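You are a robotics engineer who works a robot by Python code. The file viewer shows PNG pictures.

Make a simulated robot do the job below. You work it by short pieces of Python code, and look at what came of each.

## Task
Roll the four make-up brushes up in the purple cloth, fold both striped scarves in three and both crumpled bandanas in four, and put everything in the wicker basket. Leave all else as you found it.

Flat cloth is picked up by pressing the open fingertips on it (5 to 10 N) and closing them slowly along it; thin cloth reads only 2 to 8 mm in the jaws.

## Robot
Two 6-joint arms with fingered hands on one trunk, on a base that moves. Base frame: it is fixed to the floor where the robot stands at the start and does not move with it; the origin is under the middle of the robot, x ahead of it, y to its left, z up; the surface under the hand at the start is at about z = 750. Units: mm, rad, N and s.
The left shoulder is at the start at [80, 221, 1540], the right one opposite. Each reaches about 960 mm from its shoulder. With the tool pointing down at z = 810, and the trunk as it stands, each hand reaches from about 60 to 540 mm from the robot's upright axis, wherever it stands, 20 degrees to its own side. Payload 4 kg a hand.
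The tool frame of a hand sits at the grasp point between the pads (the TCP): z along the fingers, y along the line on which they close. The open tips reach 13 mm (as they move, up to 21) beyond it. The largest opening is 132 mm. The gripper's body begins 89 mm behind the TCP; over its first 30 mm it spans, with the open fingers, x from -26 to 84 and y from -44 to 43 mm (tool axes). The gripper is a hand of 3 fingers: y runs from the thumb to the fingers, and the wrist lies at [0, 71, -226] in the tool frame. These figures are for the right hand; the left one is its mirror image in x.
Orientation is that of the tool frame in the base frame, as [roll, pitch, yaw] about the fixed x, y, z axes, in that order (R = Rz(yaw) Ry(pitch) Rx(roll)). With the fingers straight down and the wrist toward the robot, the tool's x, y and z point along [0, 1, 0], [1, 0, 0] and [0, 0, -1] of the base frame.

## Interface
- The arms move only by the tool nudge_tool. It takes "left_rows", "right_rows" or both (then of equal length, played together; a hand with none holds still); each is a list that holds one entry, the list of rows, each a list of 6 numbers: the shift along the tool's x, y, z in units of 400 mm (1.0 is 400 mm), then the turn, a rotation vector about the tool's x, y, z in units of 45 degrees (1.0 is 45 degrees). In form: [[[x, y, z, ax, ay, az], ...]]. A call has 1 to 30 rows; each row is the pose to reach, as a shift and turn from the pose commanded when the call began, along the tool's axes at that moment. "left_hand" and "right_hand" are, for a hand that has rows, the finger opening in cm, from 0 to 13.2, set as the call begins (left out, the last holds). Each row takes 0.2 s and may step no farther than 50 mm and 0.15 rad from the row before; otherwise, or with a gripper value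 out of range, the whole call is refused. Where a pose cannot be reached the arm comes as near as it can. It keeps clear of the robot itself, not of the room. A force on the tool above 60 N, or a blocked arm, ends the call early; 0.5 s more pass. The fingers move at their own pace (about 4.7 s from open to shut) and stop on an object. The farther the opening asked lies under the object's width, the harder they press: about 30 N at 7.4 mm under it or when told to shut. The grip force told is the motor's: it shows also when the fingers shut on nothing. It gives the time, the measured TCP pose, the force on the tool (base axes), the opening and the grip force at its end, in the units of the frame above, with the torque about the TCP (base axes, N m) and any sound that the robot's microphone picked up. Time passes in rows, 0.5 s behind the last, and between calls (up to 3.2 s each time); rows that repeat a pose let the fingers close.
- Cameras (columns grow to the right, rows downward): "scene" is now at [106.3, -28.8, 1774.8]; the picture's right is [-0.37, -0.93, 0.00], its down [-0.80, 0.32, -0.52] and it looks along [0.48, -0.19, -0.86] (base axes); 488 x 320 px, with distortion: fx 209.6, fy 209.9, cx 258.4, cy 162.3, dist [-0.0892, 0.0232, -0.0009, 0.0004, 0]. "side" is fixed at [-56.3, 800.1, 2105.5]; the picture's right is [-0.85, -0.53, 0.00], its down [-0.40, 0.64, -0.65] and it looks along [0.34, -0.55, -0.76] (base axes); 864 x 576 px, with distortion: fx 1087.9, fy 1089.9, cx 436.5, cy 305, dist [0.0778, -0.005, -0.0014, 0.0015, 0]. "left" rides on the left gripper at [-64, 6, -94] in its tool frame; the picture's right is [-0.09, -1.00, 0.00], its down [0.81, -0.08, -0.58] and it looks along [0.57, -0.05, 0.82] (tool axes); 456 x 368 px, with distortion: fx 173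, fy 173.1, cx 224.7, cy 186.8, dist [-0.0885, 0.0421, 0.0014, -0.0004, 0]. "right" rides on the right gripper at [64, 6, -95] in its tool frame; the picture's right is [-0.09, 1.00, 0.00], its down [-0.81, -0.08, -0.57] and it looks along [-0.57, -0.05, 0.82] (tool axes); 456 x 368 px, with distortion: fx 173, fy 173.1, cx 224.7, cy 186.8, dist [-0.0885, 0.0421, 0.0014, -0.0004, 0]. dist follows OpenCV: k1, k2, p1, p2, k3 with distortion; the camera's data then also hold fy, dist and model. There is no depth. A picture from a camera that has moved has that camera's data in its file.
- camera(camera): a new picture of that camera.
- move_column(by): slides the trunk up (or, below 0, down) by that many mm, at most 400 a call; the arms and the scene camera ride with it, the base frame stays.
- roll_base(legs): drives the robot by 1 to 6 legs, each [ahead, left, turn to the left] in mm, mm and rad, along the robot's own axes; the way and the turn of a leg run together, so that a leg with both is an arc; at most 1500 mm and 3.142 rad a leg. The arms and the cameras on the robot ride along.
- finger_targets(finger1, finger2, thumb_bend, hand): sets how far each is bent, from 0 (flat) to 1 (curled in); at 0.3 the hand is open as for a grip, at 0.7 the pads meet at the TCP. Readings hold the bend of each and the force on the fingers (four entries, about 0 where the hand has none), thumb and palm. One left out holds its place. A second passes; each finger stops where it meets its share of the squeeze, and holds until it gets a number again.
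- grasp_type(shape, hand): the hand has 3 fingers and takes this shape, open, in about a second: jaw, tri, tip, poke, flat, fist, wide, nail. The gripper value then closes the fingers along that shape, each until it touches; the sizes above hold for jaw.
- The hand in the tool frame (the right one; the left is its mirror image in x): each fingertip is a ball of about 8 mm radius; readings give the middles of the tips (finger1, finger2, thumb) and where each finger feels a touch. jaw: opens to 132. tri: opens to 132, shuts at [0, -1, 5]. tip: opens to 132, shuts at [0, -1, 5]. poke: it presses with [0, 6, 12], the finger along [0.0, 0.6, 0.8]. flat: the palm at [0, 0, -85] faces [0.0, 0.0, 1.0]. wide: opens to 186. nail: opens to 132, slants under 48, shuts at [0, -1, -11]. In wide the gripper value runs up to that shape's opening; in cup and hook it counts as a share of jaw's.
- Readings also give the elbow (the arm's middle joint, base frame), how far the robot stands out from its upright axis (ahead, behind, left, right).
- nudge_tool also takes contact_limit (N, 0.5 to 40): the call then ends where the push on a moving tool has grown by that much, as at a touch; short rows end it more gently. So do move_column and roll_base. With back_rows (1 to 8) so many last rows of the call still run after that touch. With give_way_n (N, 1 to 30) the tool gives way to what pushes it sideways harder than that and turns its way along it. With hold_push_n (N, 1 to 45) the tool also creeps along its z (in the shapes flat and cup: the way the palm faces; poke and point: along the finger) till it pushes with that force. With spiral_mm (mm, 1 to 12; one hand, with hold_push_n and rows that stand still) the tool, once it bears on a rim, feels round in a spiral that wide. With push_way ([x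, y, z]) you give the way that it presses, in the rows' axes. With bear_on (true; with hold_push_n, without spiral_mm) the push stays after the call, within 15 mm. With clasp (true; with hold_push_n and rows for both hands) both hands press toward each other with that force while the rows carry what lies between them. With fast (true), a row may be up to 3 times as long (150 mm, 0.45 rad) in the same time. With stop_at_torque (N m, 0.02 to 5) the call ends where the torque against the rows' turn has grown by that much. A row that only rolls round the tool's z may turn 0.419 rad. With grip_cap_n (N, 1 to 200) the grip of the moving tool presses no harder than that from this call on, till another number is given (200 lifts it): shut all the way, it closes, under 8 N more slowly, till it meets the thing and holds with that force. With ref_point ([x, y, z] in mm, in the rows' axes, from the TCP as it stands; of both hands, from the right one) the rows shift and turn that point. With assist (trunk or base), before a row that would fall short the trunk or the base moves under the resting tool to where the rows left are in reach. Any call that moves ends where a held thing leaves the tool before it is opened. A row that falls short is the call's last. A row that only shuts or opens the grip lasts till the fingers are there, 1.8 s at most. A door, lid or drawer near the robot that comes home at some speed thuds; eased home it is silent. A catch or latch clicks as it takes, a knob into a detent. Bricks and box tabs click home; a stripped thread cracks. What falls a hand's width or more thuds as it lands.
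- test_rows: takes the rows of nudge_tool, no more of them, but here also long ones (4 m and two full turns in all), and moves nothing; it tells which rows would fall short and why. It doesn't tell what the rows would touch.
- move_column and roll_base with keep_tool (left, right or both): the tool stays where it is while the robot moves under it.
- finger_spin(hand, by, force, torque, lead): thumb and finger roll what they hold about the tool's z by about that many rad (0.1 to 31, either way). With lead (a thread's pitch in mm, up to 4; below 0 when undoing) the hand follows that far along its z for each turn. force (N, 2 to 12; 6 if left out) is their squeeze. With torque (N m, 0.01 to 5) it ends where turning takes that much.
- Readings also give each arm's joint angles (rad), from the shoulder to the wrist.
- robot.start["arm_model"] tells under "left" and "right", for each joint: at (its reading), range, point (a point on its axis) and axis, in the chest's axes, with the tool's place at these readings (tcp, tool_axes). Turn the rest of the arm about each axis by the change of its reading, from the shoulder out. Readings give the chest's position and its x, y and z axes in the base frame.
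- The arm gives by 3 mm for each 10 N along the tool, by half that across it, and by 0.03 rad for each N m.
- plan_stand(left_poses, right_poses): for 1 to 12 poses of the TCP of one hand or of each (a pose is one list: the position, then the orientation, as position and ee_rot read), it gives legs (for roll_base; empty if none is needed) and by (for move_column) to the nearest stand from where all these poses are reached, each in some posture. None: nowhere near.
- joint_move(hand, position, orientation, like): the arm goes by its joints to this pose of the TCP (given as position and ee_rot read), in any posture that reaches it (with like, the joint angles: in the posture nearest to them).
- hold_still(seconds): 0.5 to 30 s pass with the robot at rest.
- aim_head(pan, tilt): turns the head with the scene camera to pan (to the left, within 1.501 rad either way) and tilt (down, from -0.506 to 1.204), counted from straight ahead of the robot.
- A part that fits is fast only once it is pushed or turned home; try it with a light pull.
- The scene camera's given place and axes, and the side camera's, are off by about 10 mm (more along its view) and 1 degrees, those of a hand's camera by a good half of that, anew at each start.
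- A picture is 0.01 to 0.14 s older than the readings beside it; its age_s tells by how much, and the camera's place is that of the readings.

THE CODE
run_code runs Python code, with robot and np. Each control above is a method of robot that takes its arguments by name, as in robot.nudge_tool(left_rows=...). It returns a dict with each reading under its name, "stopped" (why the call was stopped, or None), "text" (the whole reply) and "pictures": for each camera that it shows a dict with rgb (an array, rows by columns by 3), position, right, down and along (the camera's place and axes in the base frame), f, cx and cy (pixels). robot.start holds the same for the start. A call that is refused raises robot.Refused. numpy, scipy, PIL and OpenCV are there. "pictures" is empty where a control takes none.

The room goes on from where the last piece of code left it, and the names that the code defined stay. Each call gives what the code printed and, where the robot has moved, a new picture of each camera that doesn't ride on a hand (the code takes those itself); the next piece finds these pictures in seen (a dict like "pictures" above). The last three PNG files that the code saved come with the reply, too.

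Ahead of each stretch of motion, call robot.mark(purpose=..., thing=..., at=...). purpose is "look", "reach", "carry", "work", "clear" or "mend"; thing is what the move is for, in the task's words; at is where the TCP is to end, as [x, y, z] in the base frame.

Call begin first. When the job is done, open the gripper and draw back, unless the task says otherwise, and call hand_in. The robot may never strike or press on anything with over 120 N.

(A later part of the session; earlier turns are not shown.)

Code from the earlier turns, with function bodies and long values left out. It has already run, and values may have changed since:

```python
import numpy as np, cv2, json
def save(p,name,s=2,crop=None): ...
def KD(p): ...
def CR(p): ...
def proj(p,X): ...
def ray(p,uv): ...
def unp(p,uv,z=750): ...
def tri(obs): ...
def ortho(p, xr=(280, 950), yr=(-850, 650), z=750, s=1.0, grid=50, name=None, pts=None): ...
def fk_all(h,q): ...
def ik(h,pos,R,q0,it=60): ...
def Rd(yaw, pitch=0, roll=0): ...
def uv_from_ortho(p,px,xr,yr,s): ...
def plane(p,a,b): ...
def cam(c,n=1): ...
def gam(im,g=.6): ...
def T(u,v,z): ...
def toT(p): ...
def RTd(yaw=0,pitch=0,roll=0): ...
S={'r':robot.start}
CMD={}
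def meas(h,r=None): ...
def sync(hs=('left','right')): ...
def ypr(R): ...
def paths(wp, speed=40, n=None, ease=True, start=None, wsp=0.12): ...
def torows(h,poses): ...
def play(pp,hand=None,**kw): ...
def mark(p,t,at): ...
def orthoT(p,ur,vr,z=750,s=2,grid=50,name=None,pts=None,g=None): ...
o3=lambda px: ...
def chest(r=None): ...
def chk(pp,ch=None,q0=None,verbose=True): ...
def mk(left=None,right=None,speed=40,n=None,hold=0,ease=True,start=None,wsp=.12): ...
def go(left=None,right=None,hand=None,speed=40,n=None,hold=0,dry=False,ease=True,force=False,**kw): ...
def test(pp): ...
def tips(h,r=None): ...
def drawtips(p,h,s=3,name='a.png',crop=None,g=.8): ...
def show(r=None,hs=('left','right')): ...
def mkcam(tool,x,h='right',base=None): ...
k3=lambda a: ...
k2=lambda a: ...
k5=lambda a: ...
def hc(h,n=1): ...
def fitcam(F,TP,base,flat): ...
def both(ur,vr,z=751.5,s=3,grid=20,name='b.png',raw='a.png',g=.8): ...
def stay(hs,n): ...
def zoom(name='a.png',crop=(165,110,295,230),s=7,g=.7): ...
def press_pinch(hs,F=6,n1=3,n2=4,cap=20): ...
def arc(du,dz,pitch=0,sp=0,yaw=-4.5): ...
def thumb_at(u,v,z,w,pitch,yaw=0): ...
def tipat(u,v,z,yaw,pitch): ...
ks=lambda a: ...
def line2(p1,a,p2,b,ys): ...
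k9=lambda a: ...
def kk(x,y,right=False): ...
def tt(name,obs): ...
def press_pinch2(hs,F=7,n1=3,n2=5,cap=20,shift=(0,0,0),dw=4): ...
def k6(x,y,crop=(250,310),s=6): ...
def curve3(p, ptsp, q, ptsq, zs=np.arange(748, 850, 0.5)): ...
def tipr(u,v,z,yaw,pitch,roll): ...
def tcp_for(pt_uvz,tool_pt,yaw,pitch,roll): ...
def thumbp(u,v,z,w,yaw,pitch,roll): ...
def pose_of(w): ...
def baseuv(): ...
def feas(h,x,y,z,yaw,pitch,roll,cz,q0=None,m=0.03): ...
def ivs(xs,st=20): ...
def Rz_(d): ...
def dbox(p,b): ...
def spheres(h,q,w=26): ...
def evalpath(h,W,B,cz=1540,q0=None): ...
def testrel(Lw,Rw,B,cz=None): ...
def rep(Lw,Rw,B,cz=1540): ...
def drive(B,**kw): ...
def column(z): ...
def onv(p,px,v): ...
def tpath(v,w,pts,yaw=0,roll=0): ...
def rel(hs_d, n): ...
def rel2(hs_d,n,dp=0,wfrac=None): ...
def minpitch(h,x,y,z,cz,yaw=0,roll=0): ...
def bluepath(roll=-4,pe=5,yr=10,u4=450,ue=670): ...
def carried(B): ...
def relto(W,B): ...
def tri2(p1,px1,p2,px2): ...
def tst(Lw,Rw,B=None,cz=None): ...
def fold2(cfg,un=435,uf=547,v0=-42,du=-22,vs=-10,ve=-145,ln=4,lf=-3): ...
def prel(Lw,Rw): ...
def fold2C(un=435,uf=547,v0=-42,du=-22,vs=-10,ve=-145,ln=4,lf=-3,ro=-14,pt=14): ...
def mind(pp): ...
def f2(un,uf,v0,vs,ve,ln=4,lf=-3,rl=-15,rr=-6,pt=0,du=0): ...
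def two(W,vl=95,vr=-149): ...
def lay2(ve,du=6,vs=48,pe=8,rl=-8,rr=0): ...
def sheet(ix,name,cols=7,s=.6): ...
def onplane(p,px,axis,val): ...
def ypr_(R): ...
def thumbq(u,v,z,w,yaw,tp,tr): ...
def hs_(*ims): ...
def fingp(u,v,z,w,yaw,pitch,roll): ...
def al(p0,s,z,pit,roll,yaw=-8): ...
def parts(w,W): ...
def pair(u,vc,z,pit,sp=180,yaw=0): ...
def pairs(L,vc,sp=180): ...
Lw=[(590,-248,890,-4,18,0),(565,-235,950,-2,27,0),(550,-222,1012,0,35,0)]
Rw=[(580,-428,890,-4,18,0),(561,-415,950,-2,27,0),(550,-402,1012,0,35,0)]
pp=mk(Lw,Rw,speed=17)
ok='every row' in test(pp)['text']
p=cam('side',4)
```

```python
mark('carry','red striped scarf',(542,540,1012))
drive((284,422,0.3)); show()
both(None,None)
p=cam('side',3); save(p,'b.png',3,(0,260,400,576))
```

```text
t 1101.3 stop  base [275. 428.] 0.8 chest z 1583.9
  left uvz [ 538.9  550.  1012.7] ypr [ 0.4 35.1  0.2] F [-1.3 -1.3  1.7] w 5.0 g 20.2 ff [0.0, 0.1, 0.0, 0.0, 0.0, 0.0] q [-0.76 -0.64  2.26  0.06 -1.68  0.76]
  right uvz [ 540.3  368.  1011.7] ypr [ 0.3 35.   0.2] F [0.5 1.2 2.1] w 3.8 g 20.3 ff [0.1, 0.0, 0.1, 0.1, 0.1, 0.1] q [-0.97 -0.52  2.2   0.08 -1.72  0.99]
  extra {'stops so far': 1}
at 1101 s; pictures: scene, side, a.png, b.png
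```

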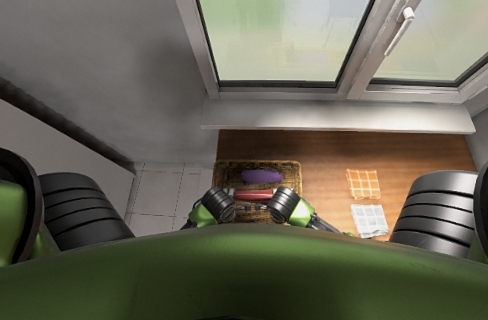

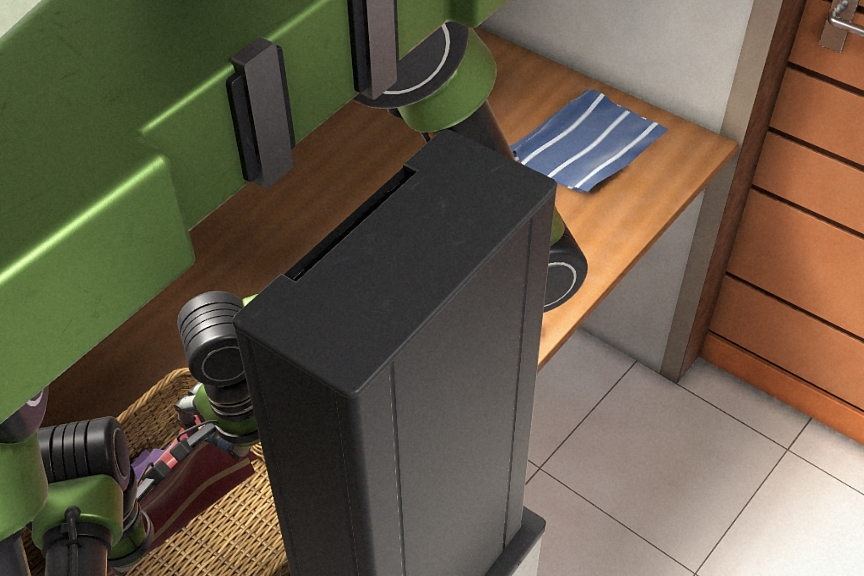

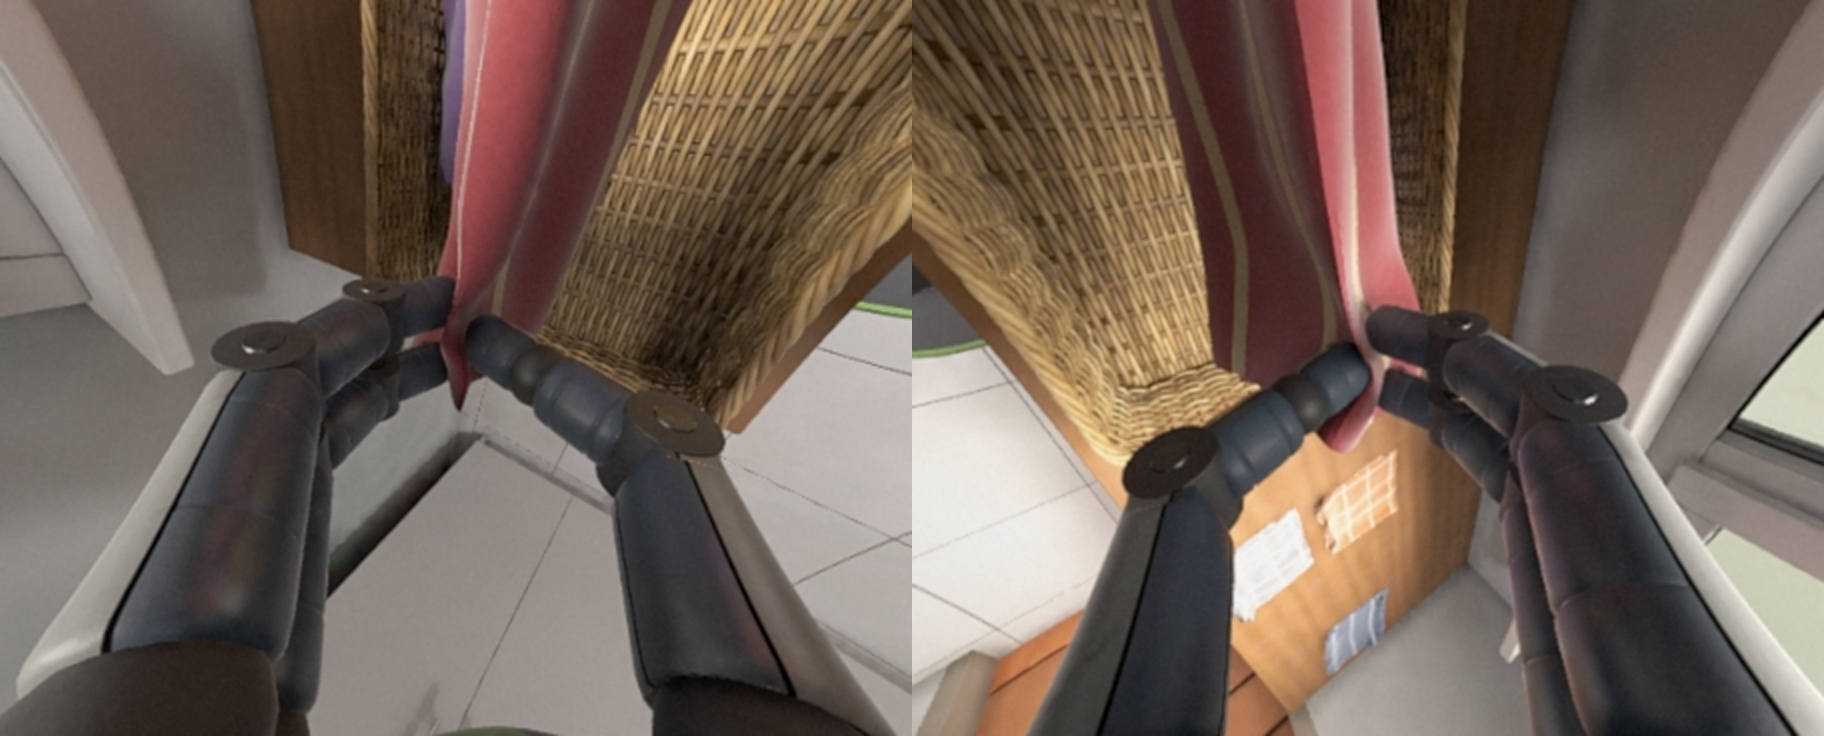

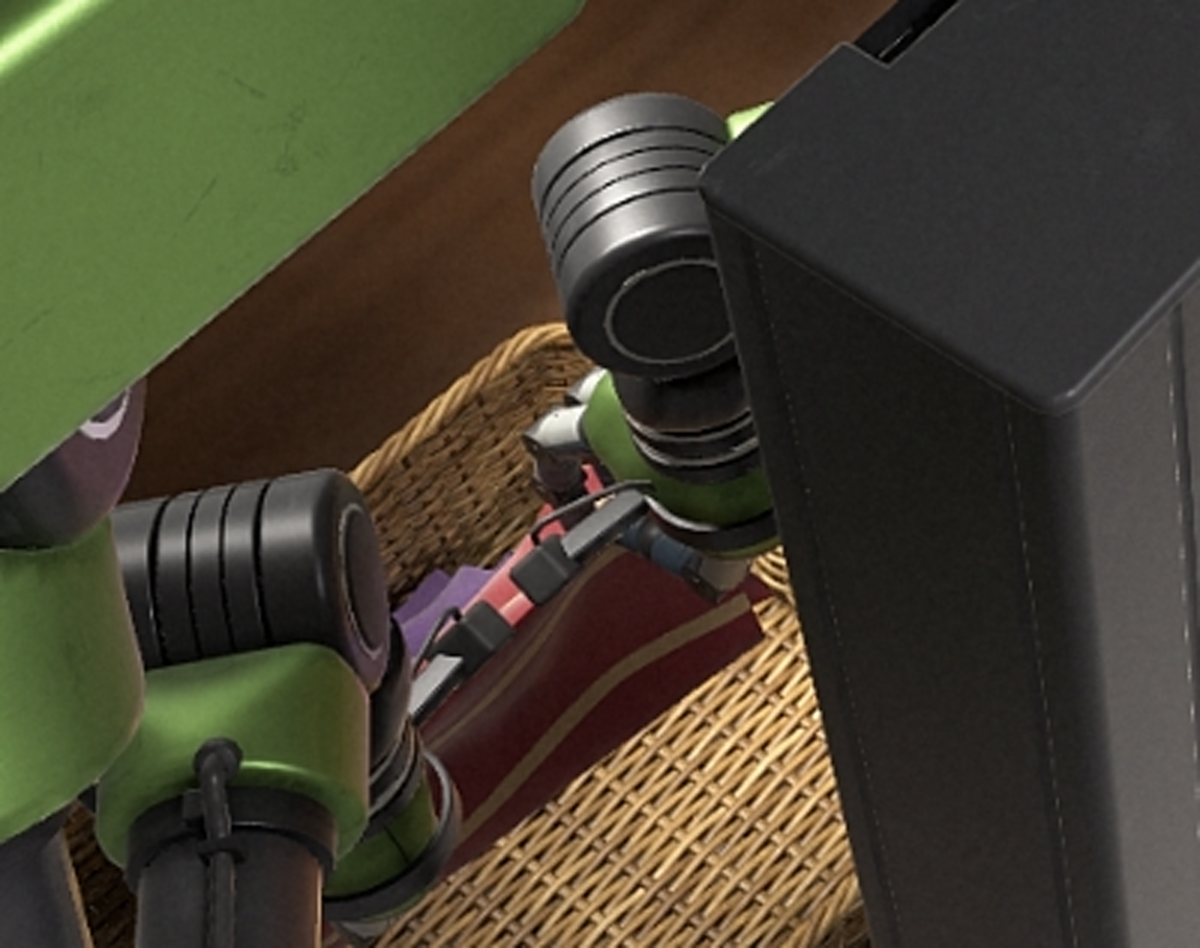

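```python
Lw,Rw=pairs([(500,950,28),(478,897,21),(490,878,19),(512,854,16),(556,806,8),(571,783,2)],452,sp=181)
pp=mk(Lw,Rw,speed=15)
ok='every row' in test(pp)['text']; t2=tst(Lw,Rw,None,1584); print(ok,t2,len(pp['left']),mind(pp))
assert ok and 'every' in t2[0] and mind(pp).min()>=11
mark('carry','red striped scarf',Lw[-1])
play(pp); show()
both((440,680),((440,620),(290,470)),z=772,s=4,grid=20)
p=cam('side',3); save(p,'c.png',4,(40,380,320,576))
```

```text
test 21 rows: ['every row is in reach']
True ['every row is in reach'] 21 [14 14 13 13 13 13 13 13 13 13 13 13 13 13 13 13 13 13 13 13 13]
t 1106.7 stop  base [275. 427.] 0.8 chest z 1584.0
  left uvz [571.3 540.8 783.9] ypr [-0.2  1.8 -0. ] F [-0.6 -1.6  2.8] w 5.0 g 19.7 ff [0.0, 0.1, 0.0, 0.0, 0.0, 0.0] q [-0.39 -0.07  1.14  0.23 -1.71  0.33]
  right uvz [571.2 360.7 782.8] ypr [0.2 2.1 0.1] F [-0.7  0.4  0.7] w 3.8 g 19.6 ff [0.0, 0.0, 0.1, 0.0, 0.0, 0.1] q [-0.51 -0.03  1.1   0.31 -1.66  0.45]
  extra {'stops so far': 1}
at 1107 s; pictures: scene, side, a.png, b.png, c.png
```

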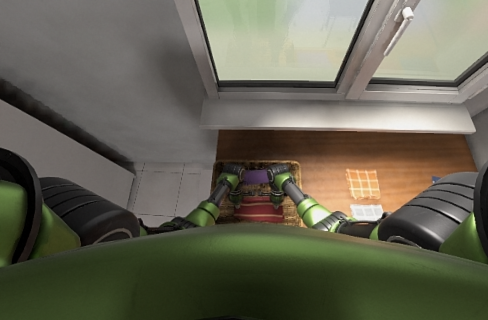

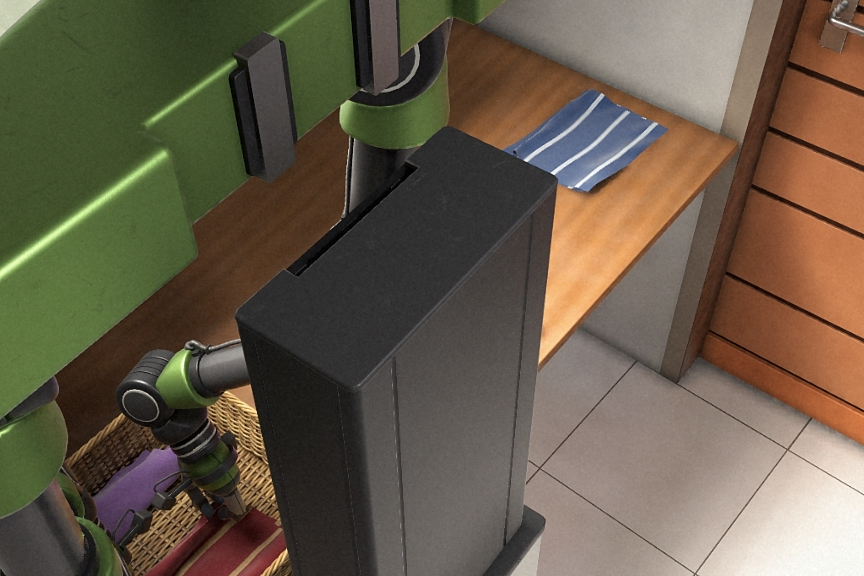

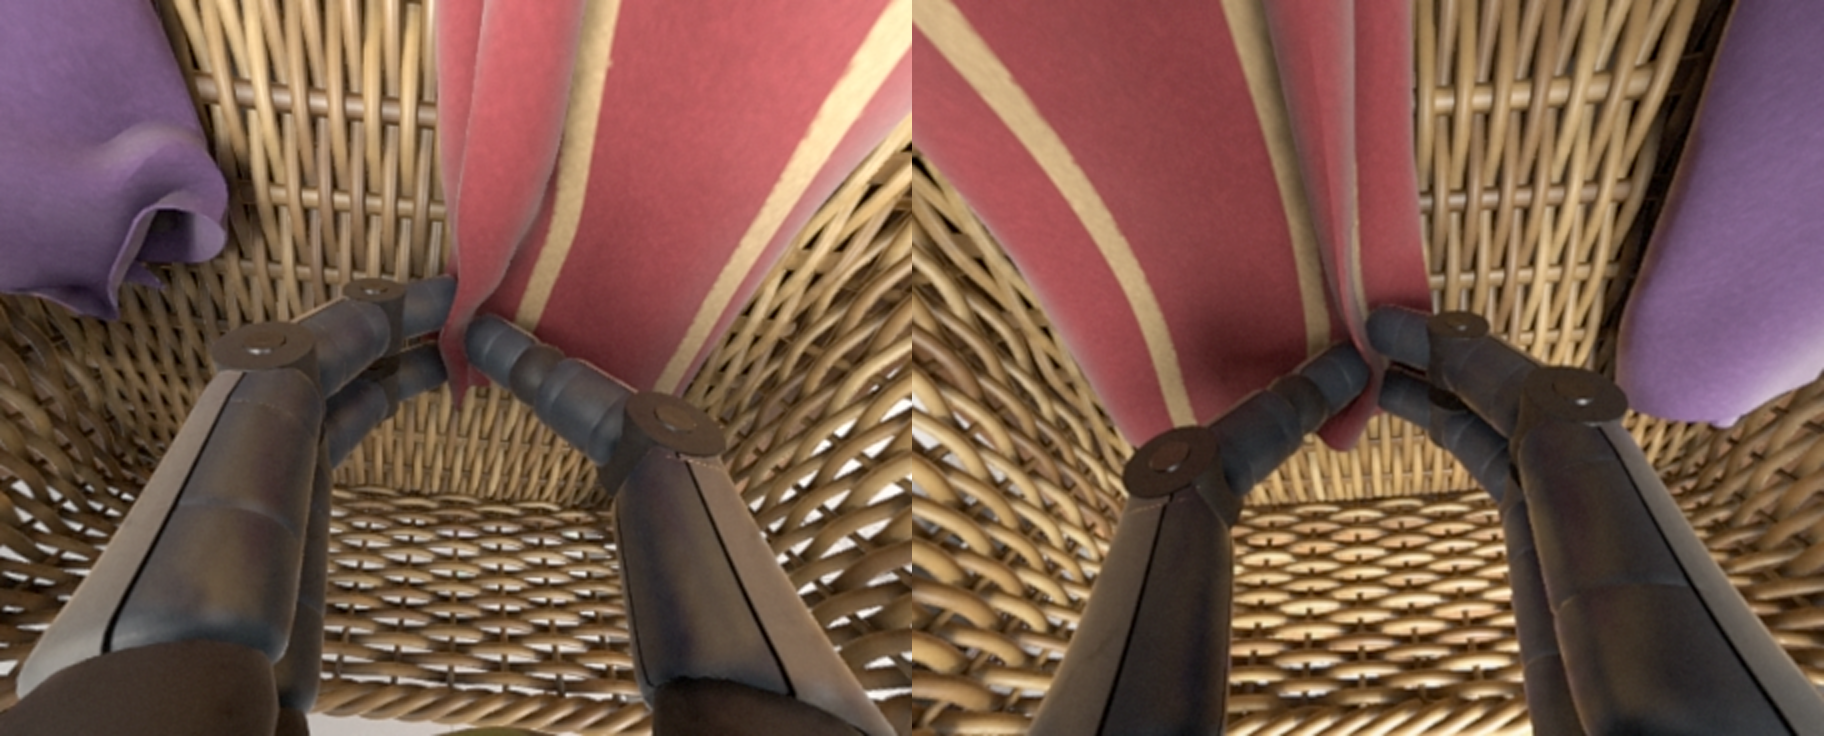

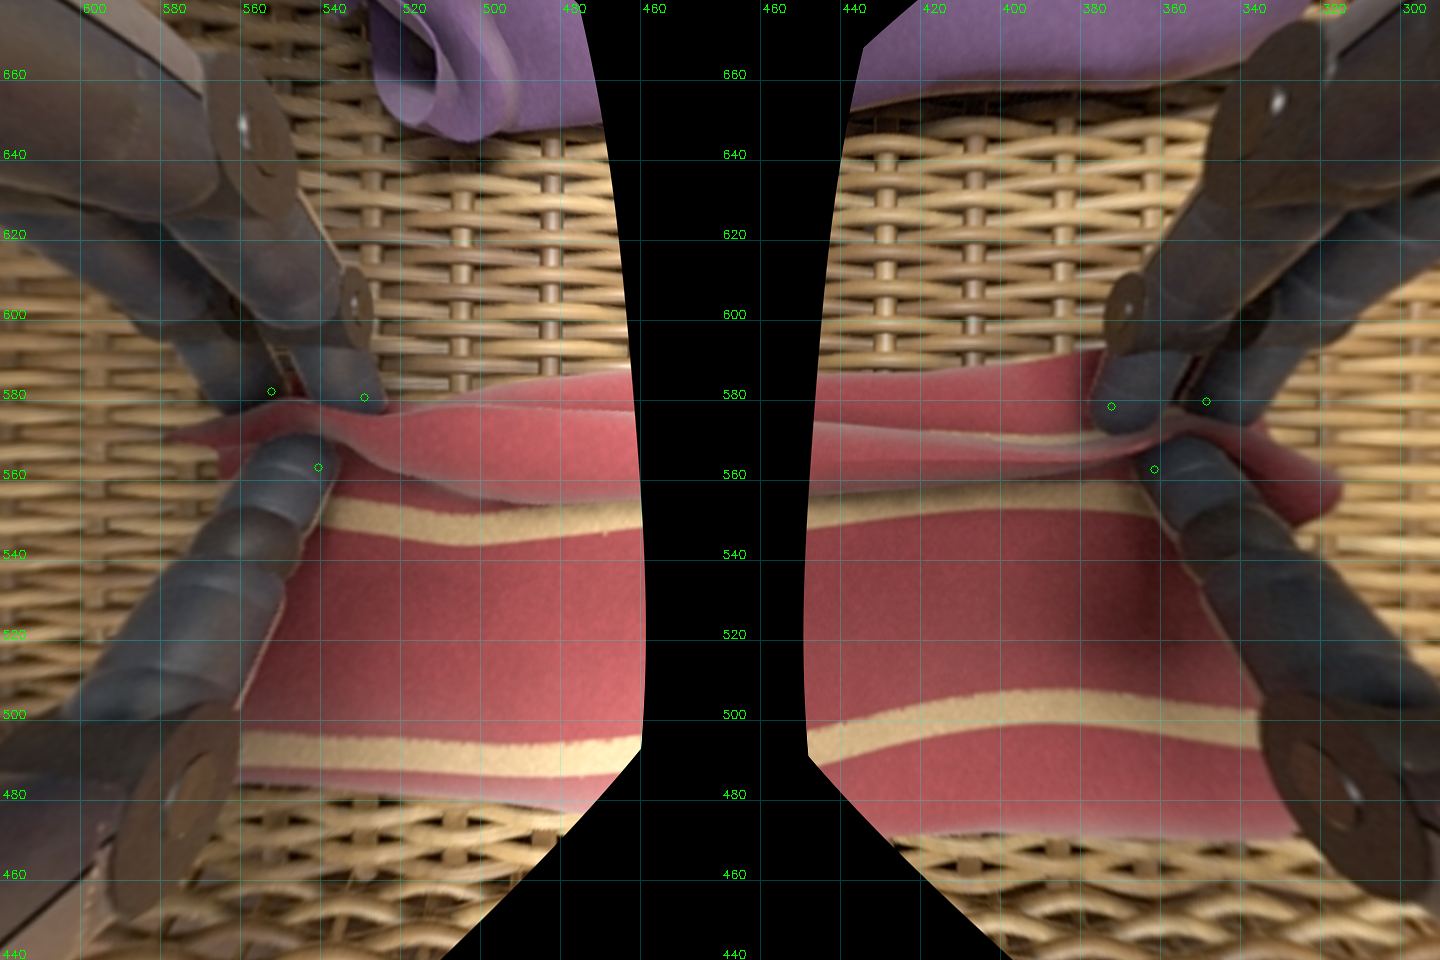

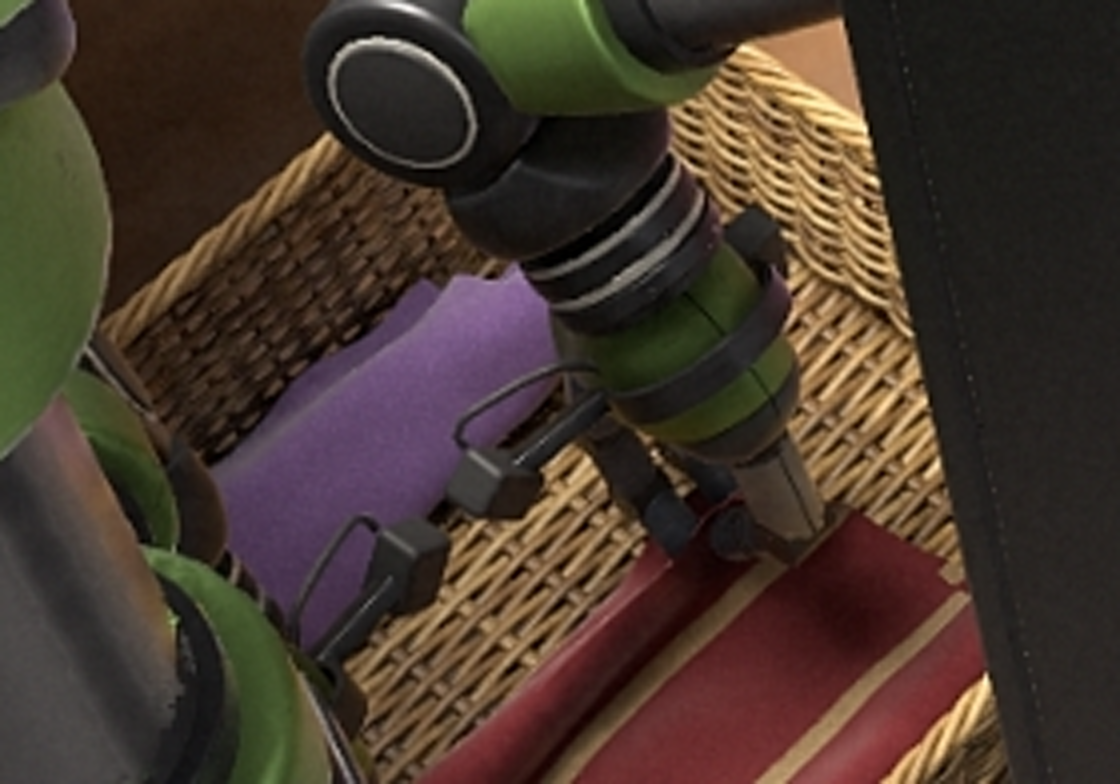

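```python
Lw=[(592,542,782.5,0,0,0)]; Rw=[(592,361,781,0,0,0)]
pp=mk(Lw,Rw,n=8,ease=False)
for h in pp: pp[h]=[CMD[h]]*2+pp[h]
mark('clear','red striped scarf',Lw[-1])
play(pp,hand={'left':48,'right':48}); show()
both((440,680),((440,620),(290,470)),z=772,s=4,grid=20)
p=cam('side',3); save(p,'c.png',4,(40,380,320,576))
```

```text
t 1109.8 stop  base [275. 427.] 0.8 chest z 1584.0
  left uvz [592.4 540.6 782.3] ypr [-0.2  0.1 -0. ] F [-0.8 -0.4 -0.3] w 48.5 g 0.0 ff [0.1, 0.1, 0.0, 0.0, 0.0, 0.0] q [-0.35  0.01  1.05  0.22 -1.72  0.3 ]
  right uvz [592.7 361.  780. ] ypr [ 0.2 -0.3  0.2] F [-0.8  0.   0.1] w 47.9 g 0.0 ff [0.0, 0.1, 0.0, 0.0, 0.0, 0.0] q [-0.46  0.06  0.98  0.3  -1.68  0.4 ]
  extra {'stops so far': 1}
at 1110 s; pictures: scene, side, a.png, b.png, c.png
```

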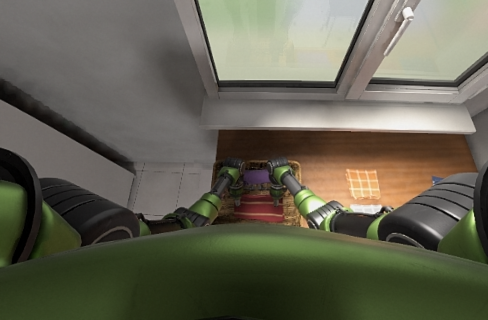

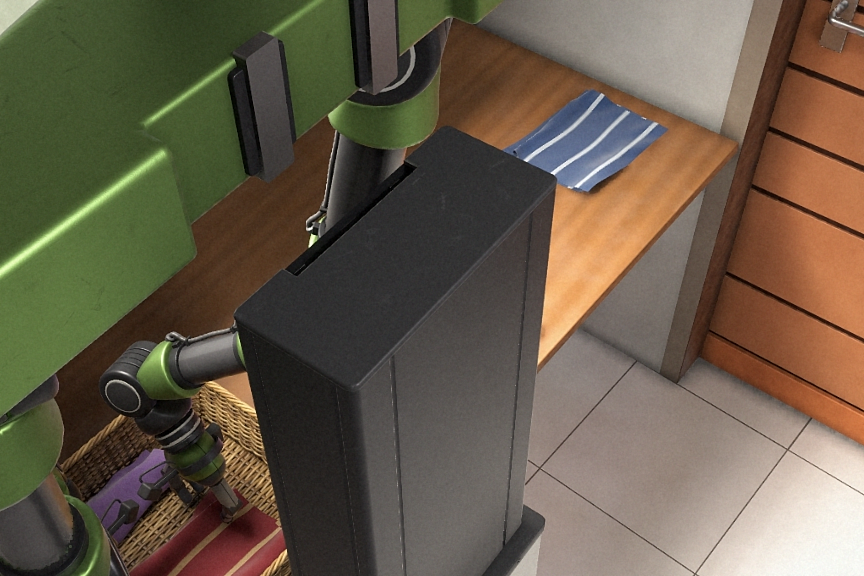

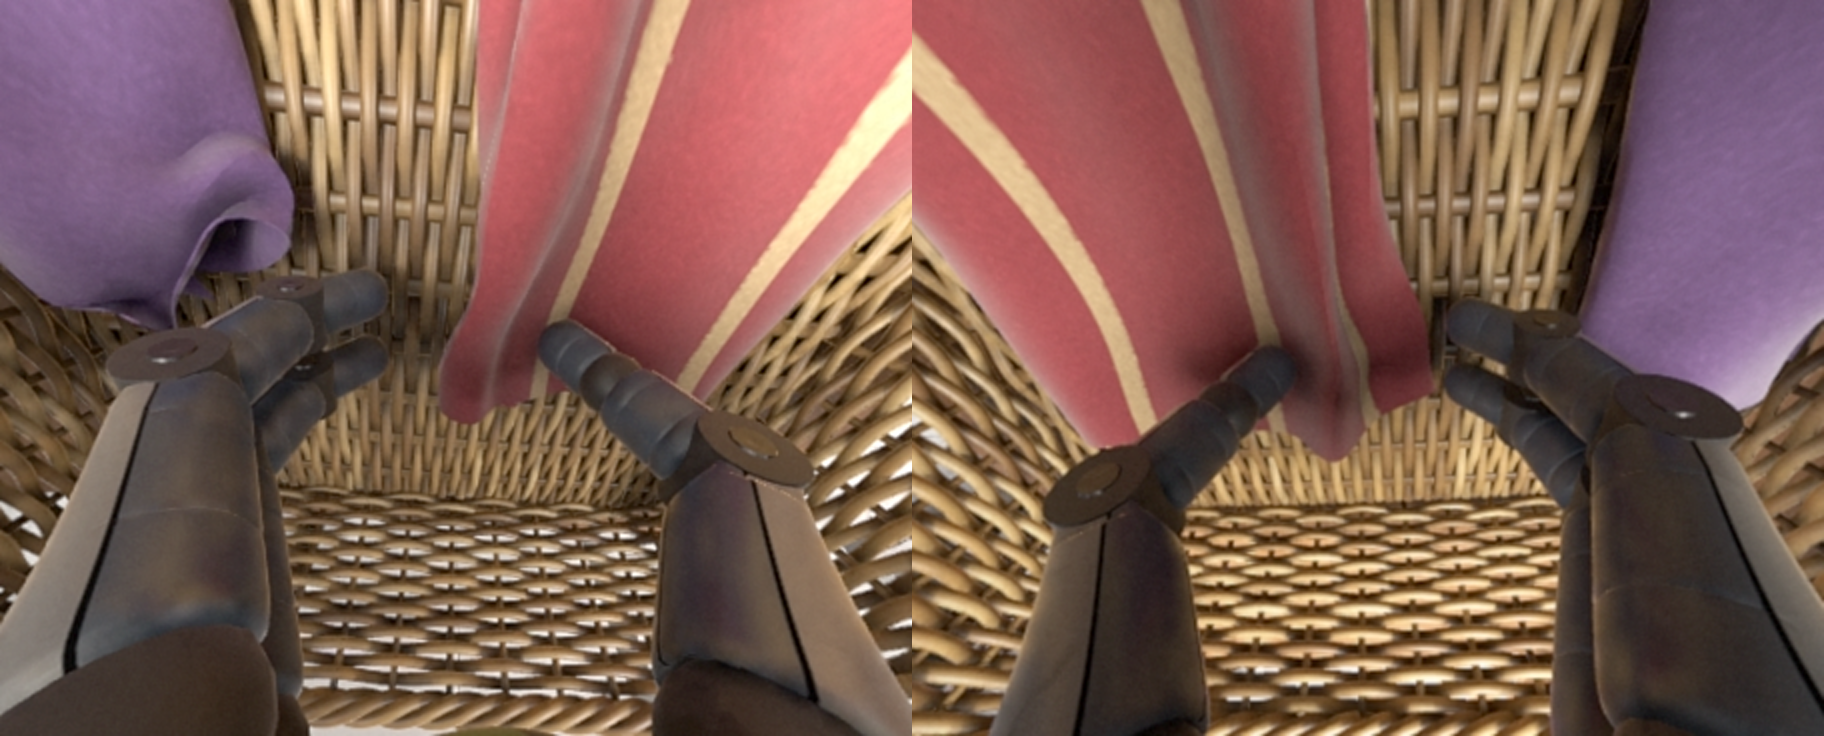

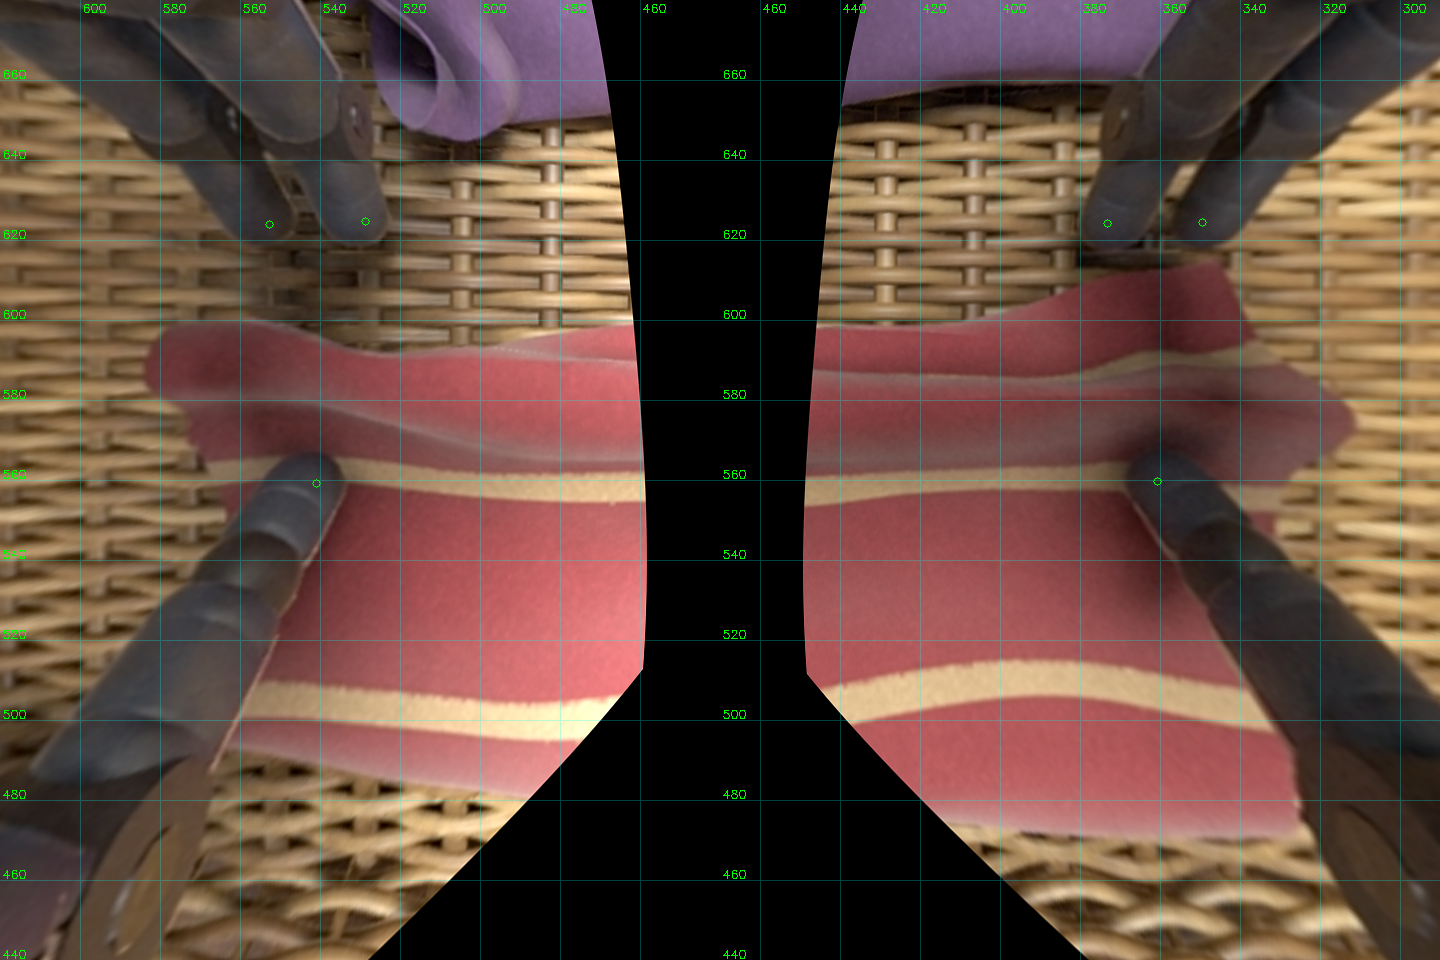

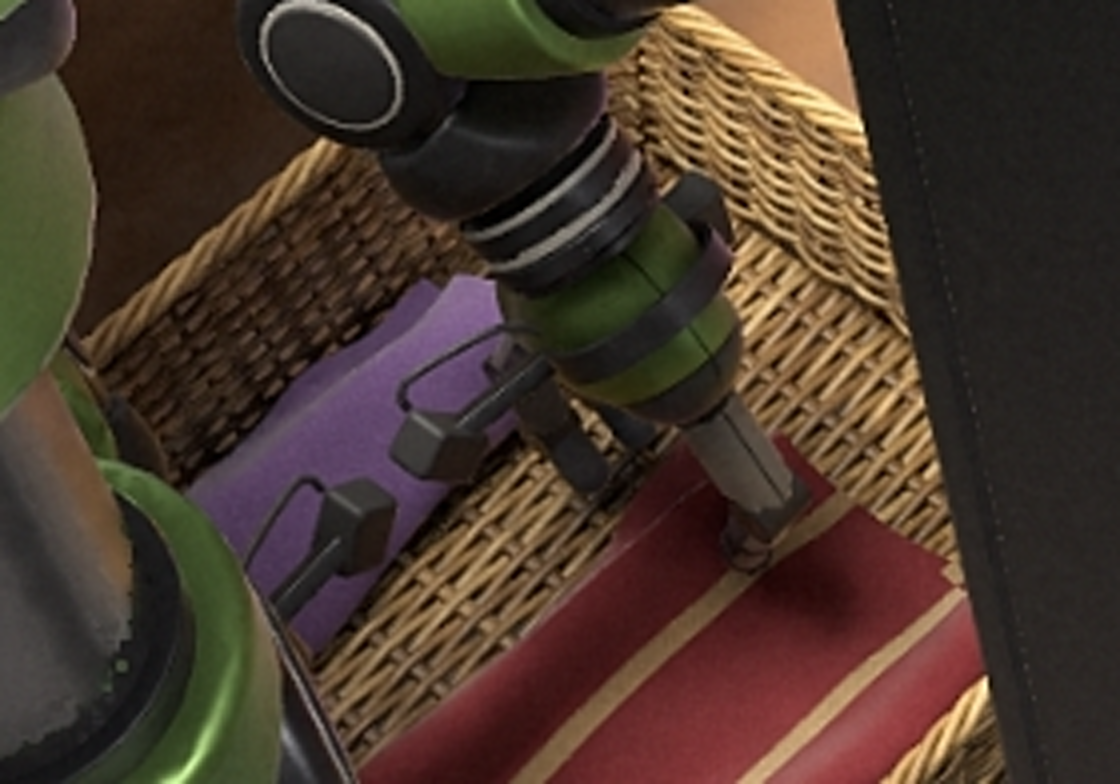

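```python
mark('mend','red striped scarf',(590,541,808))
pp=mk([(584,541,781,0,0,0)],None,n=9); play(pp,hand={'left':0},grip_cap_n=20); show(hs=['left'])
pp=mk([(582,541,792,0,8,0),(584,541,808,0,20,0)],None,speed=7); print(len(pp['left'])); play(pp); show(hs=['left'])
both((500,680),((440,620),(290,470)),z=785,s=4,grid=20)
p=cam('side',3); save(p,'c.png',4,(40,380,320,576))
```

```text
t 1114.0 stop  base [275. 427.] 0.8 chest z 1584.0
  left uvz [585.  539.7 781.5] ypr [-0.2  0.2 -0. ] F [ 0.6 -0.1  0.7] w 0.0 g 20.6 ff [0.0, 0.0, 0.0, 0.0, 0.0, 0.0] q [-0.36 -0.01  1.06  0.22 -1.72  0.31]
  extra {'stops so far': 1}
6
t 1115.7 stop  base [275. 427.] 0.8 chest z 1584.0
  left uvz [584.5 539.7 808. ] ypr [-0.  19.9 -0.1] F [-1.5 -0.5  0.9] w 0.0 g 19.9 ff [0.0, 0.0, 0.0, 0.1, 0.1, 0.0] q [-0.48 -0.26  1.44  0.16 -1.49  0.43]
  extra {'stops so far': 1}
at 1117 s; pictures: scene, side, a.png, b.png, c.png
```

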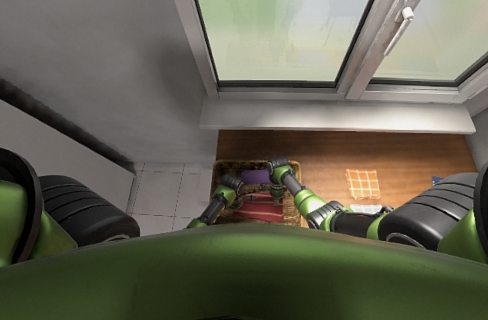

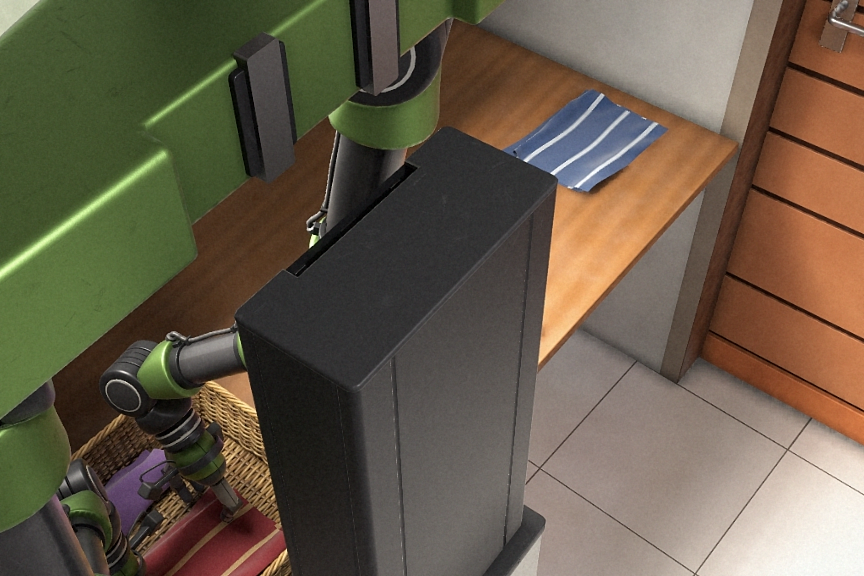

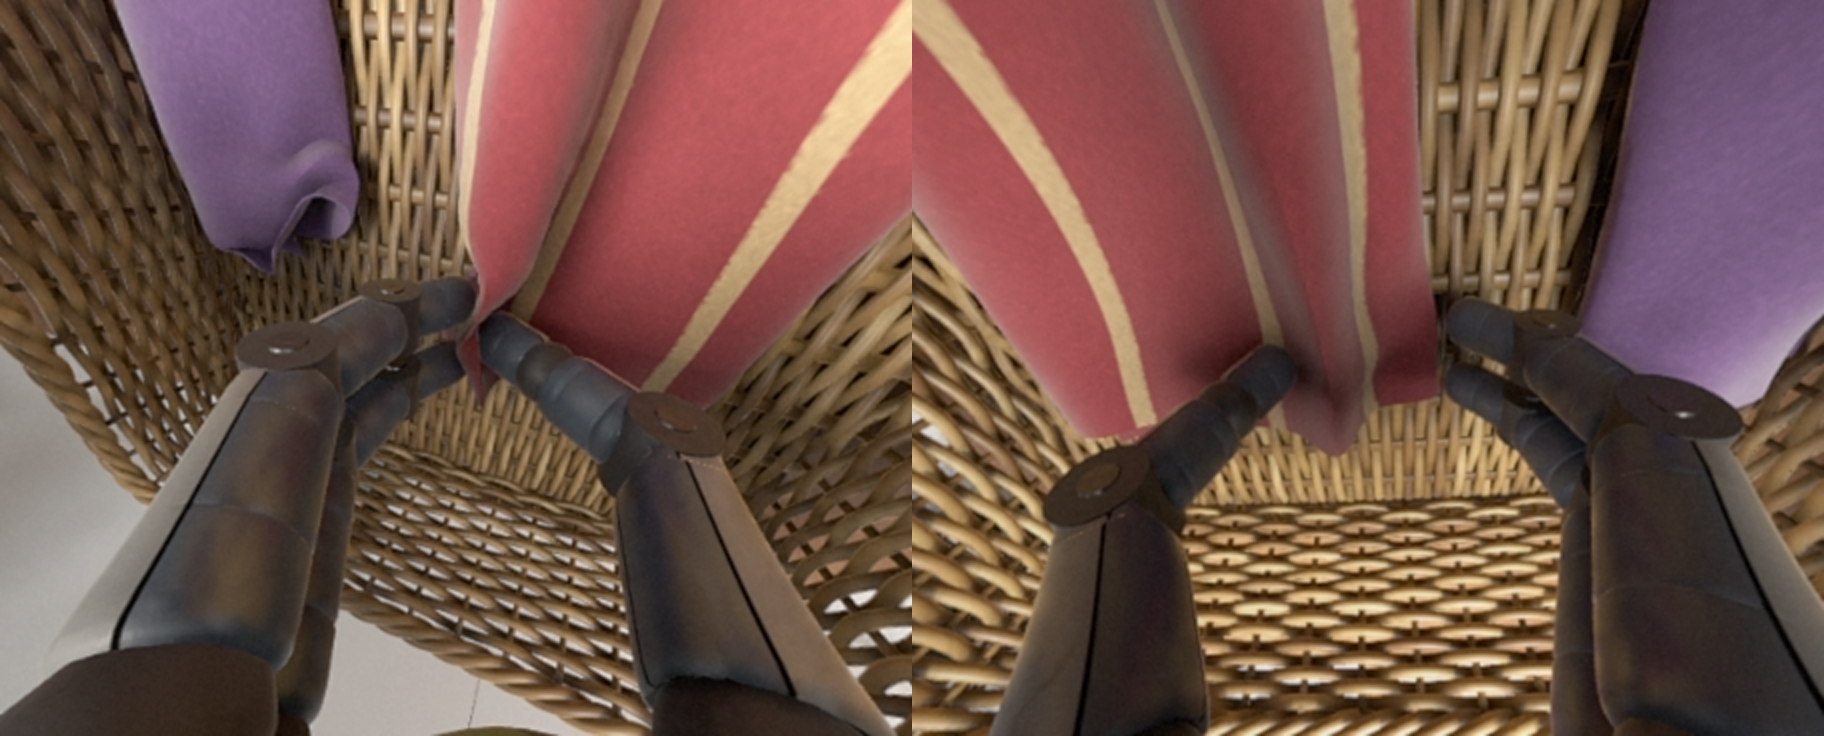

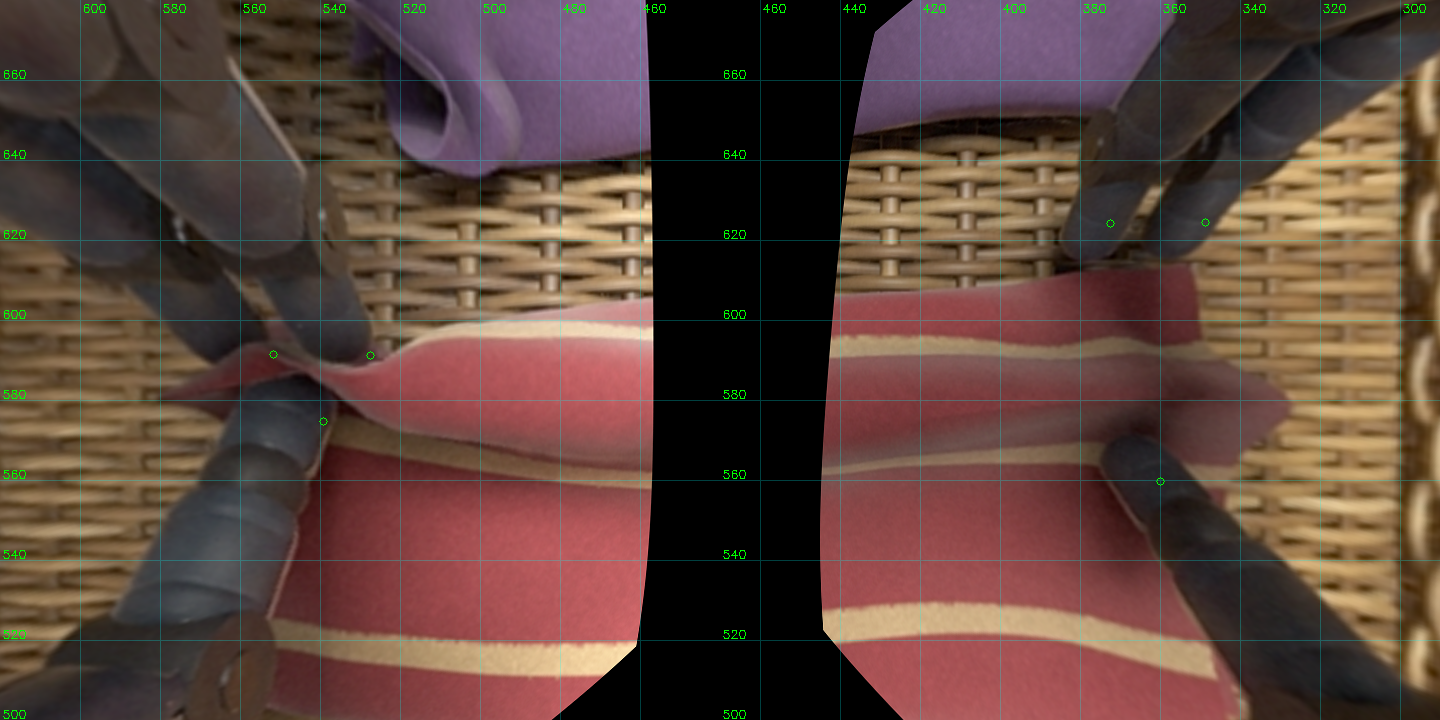

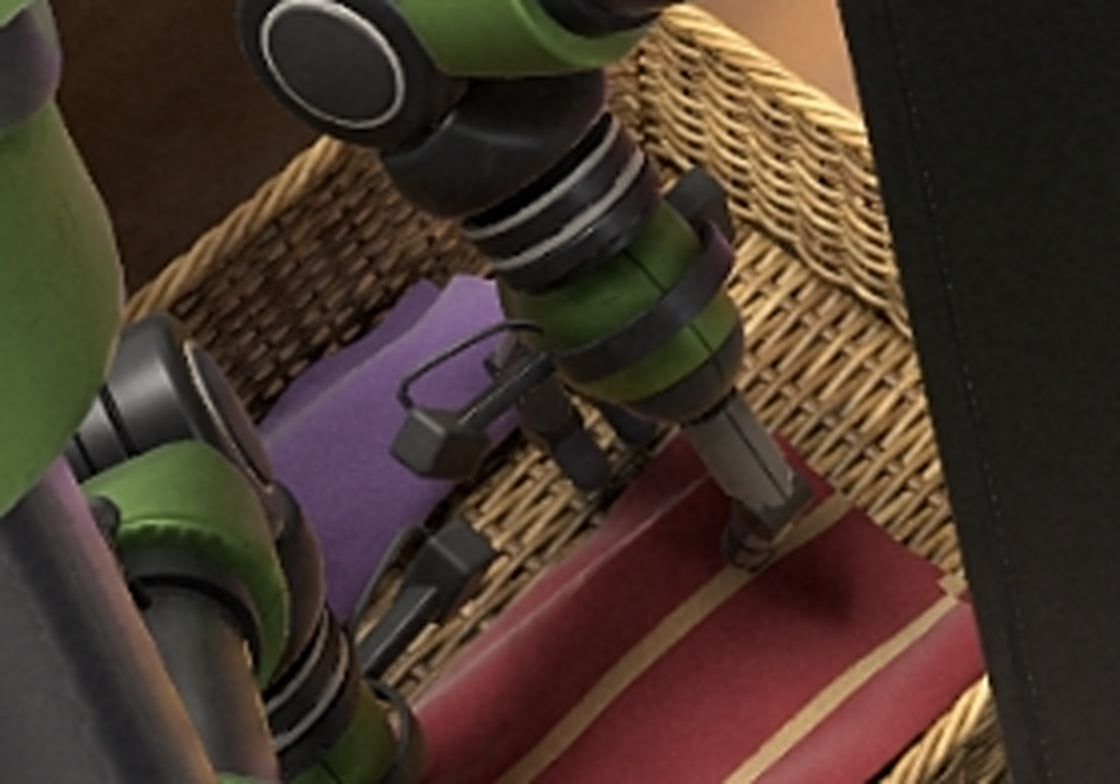

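```python
Lw=[(594,541,818,0,32,0),(590,541,803,0,32,0),(578,541,789,0,22,0)]
pp=mk(Lw,None,speed=7); pp['right']=[CMD['right']]*len(pp['left']); print(len(pp['left']),mind(pp),'every row' in test(pp)['text'])
mark('mend','red striped scarf',Lw[-1])
play({'left':pp['left']}); show(hs=['left'])
both((500,680),((440,620),(290,470)),z=775,s=4,grid=20)
```

```text
test 9 rows: ['every row is in reach']
9 [32 34 37 36 36 35 33 33 33] True
t 1122.9 stop  base [275. 427.] 0.8 chest z 1584.0
  left uvz [578.8 539.5 789.6] ypr [ 0.1 22.2  0.1] F [-0.6 -1.1  2.6] w 0.0 g 19.7 ff [0.0, 0.0, 0.0, 0.0, 0.0, 0.1] q [-0.51 -0.26  1.37  0.15 -1.39  0.45]
  extra {'stops so far': 1}
at 1123 s; pictures: scene, side, a.png, b.png
```

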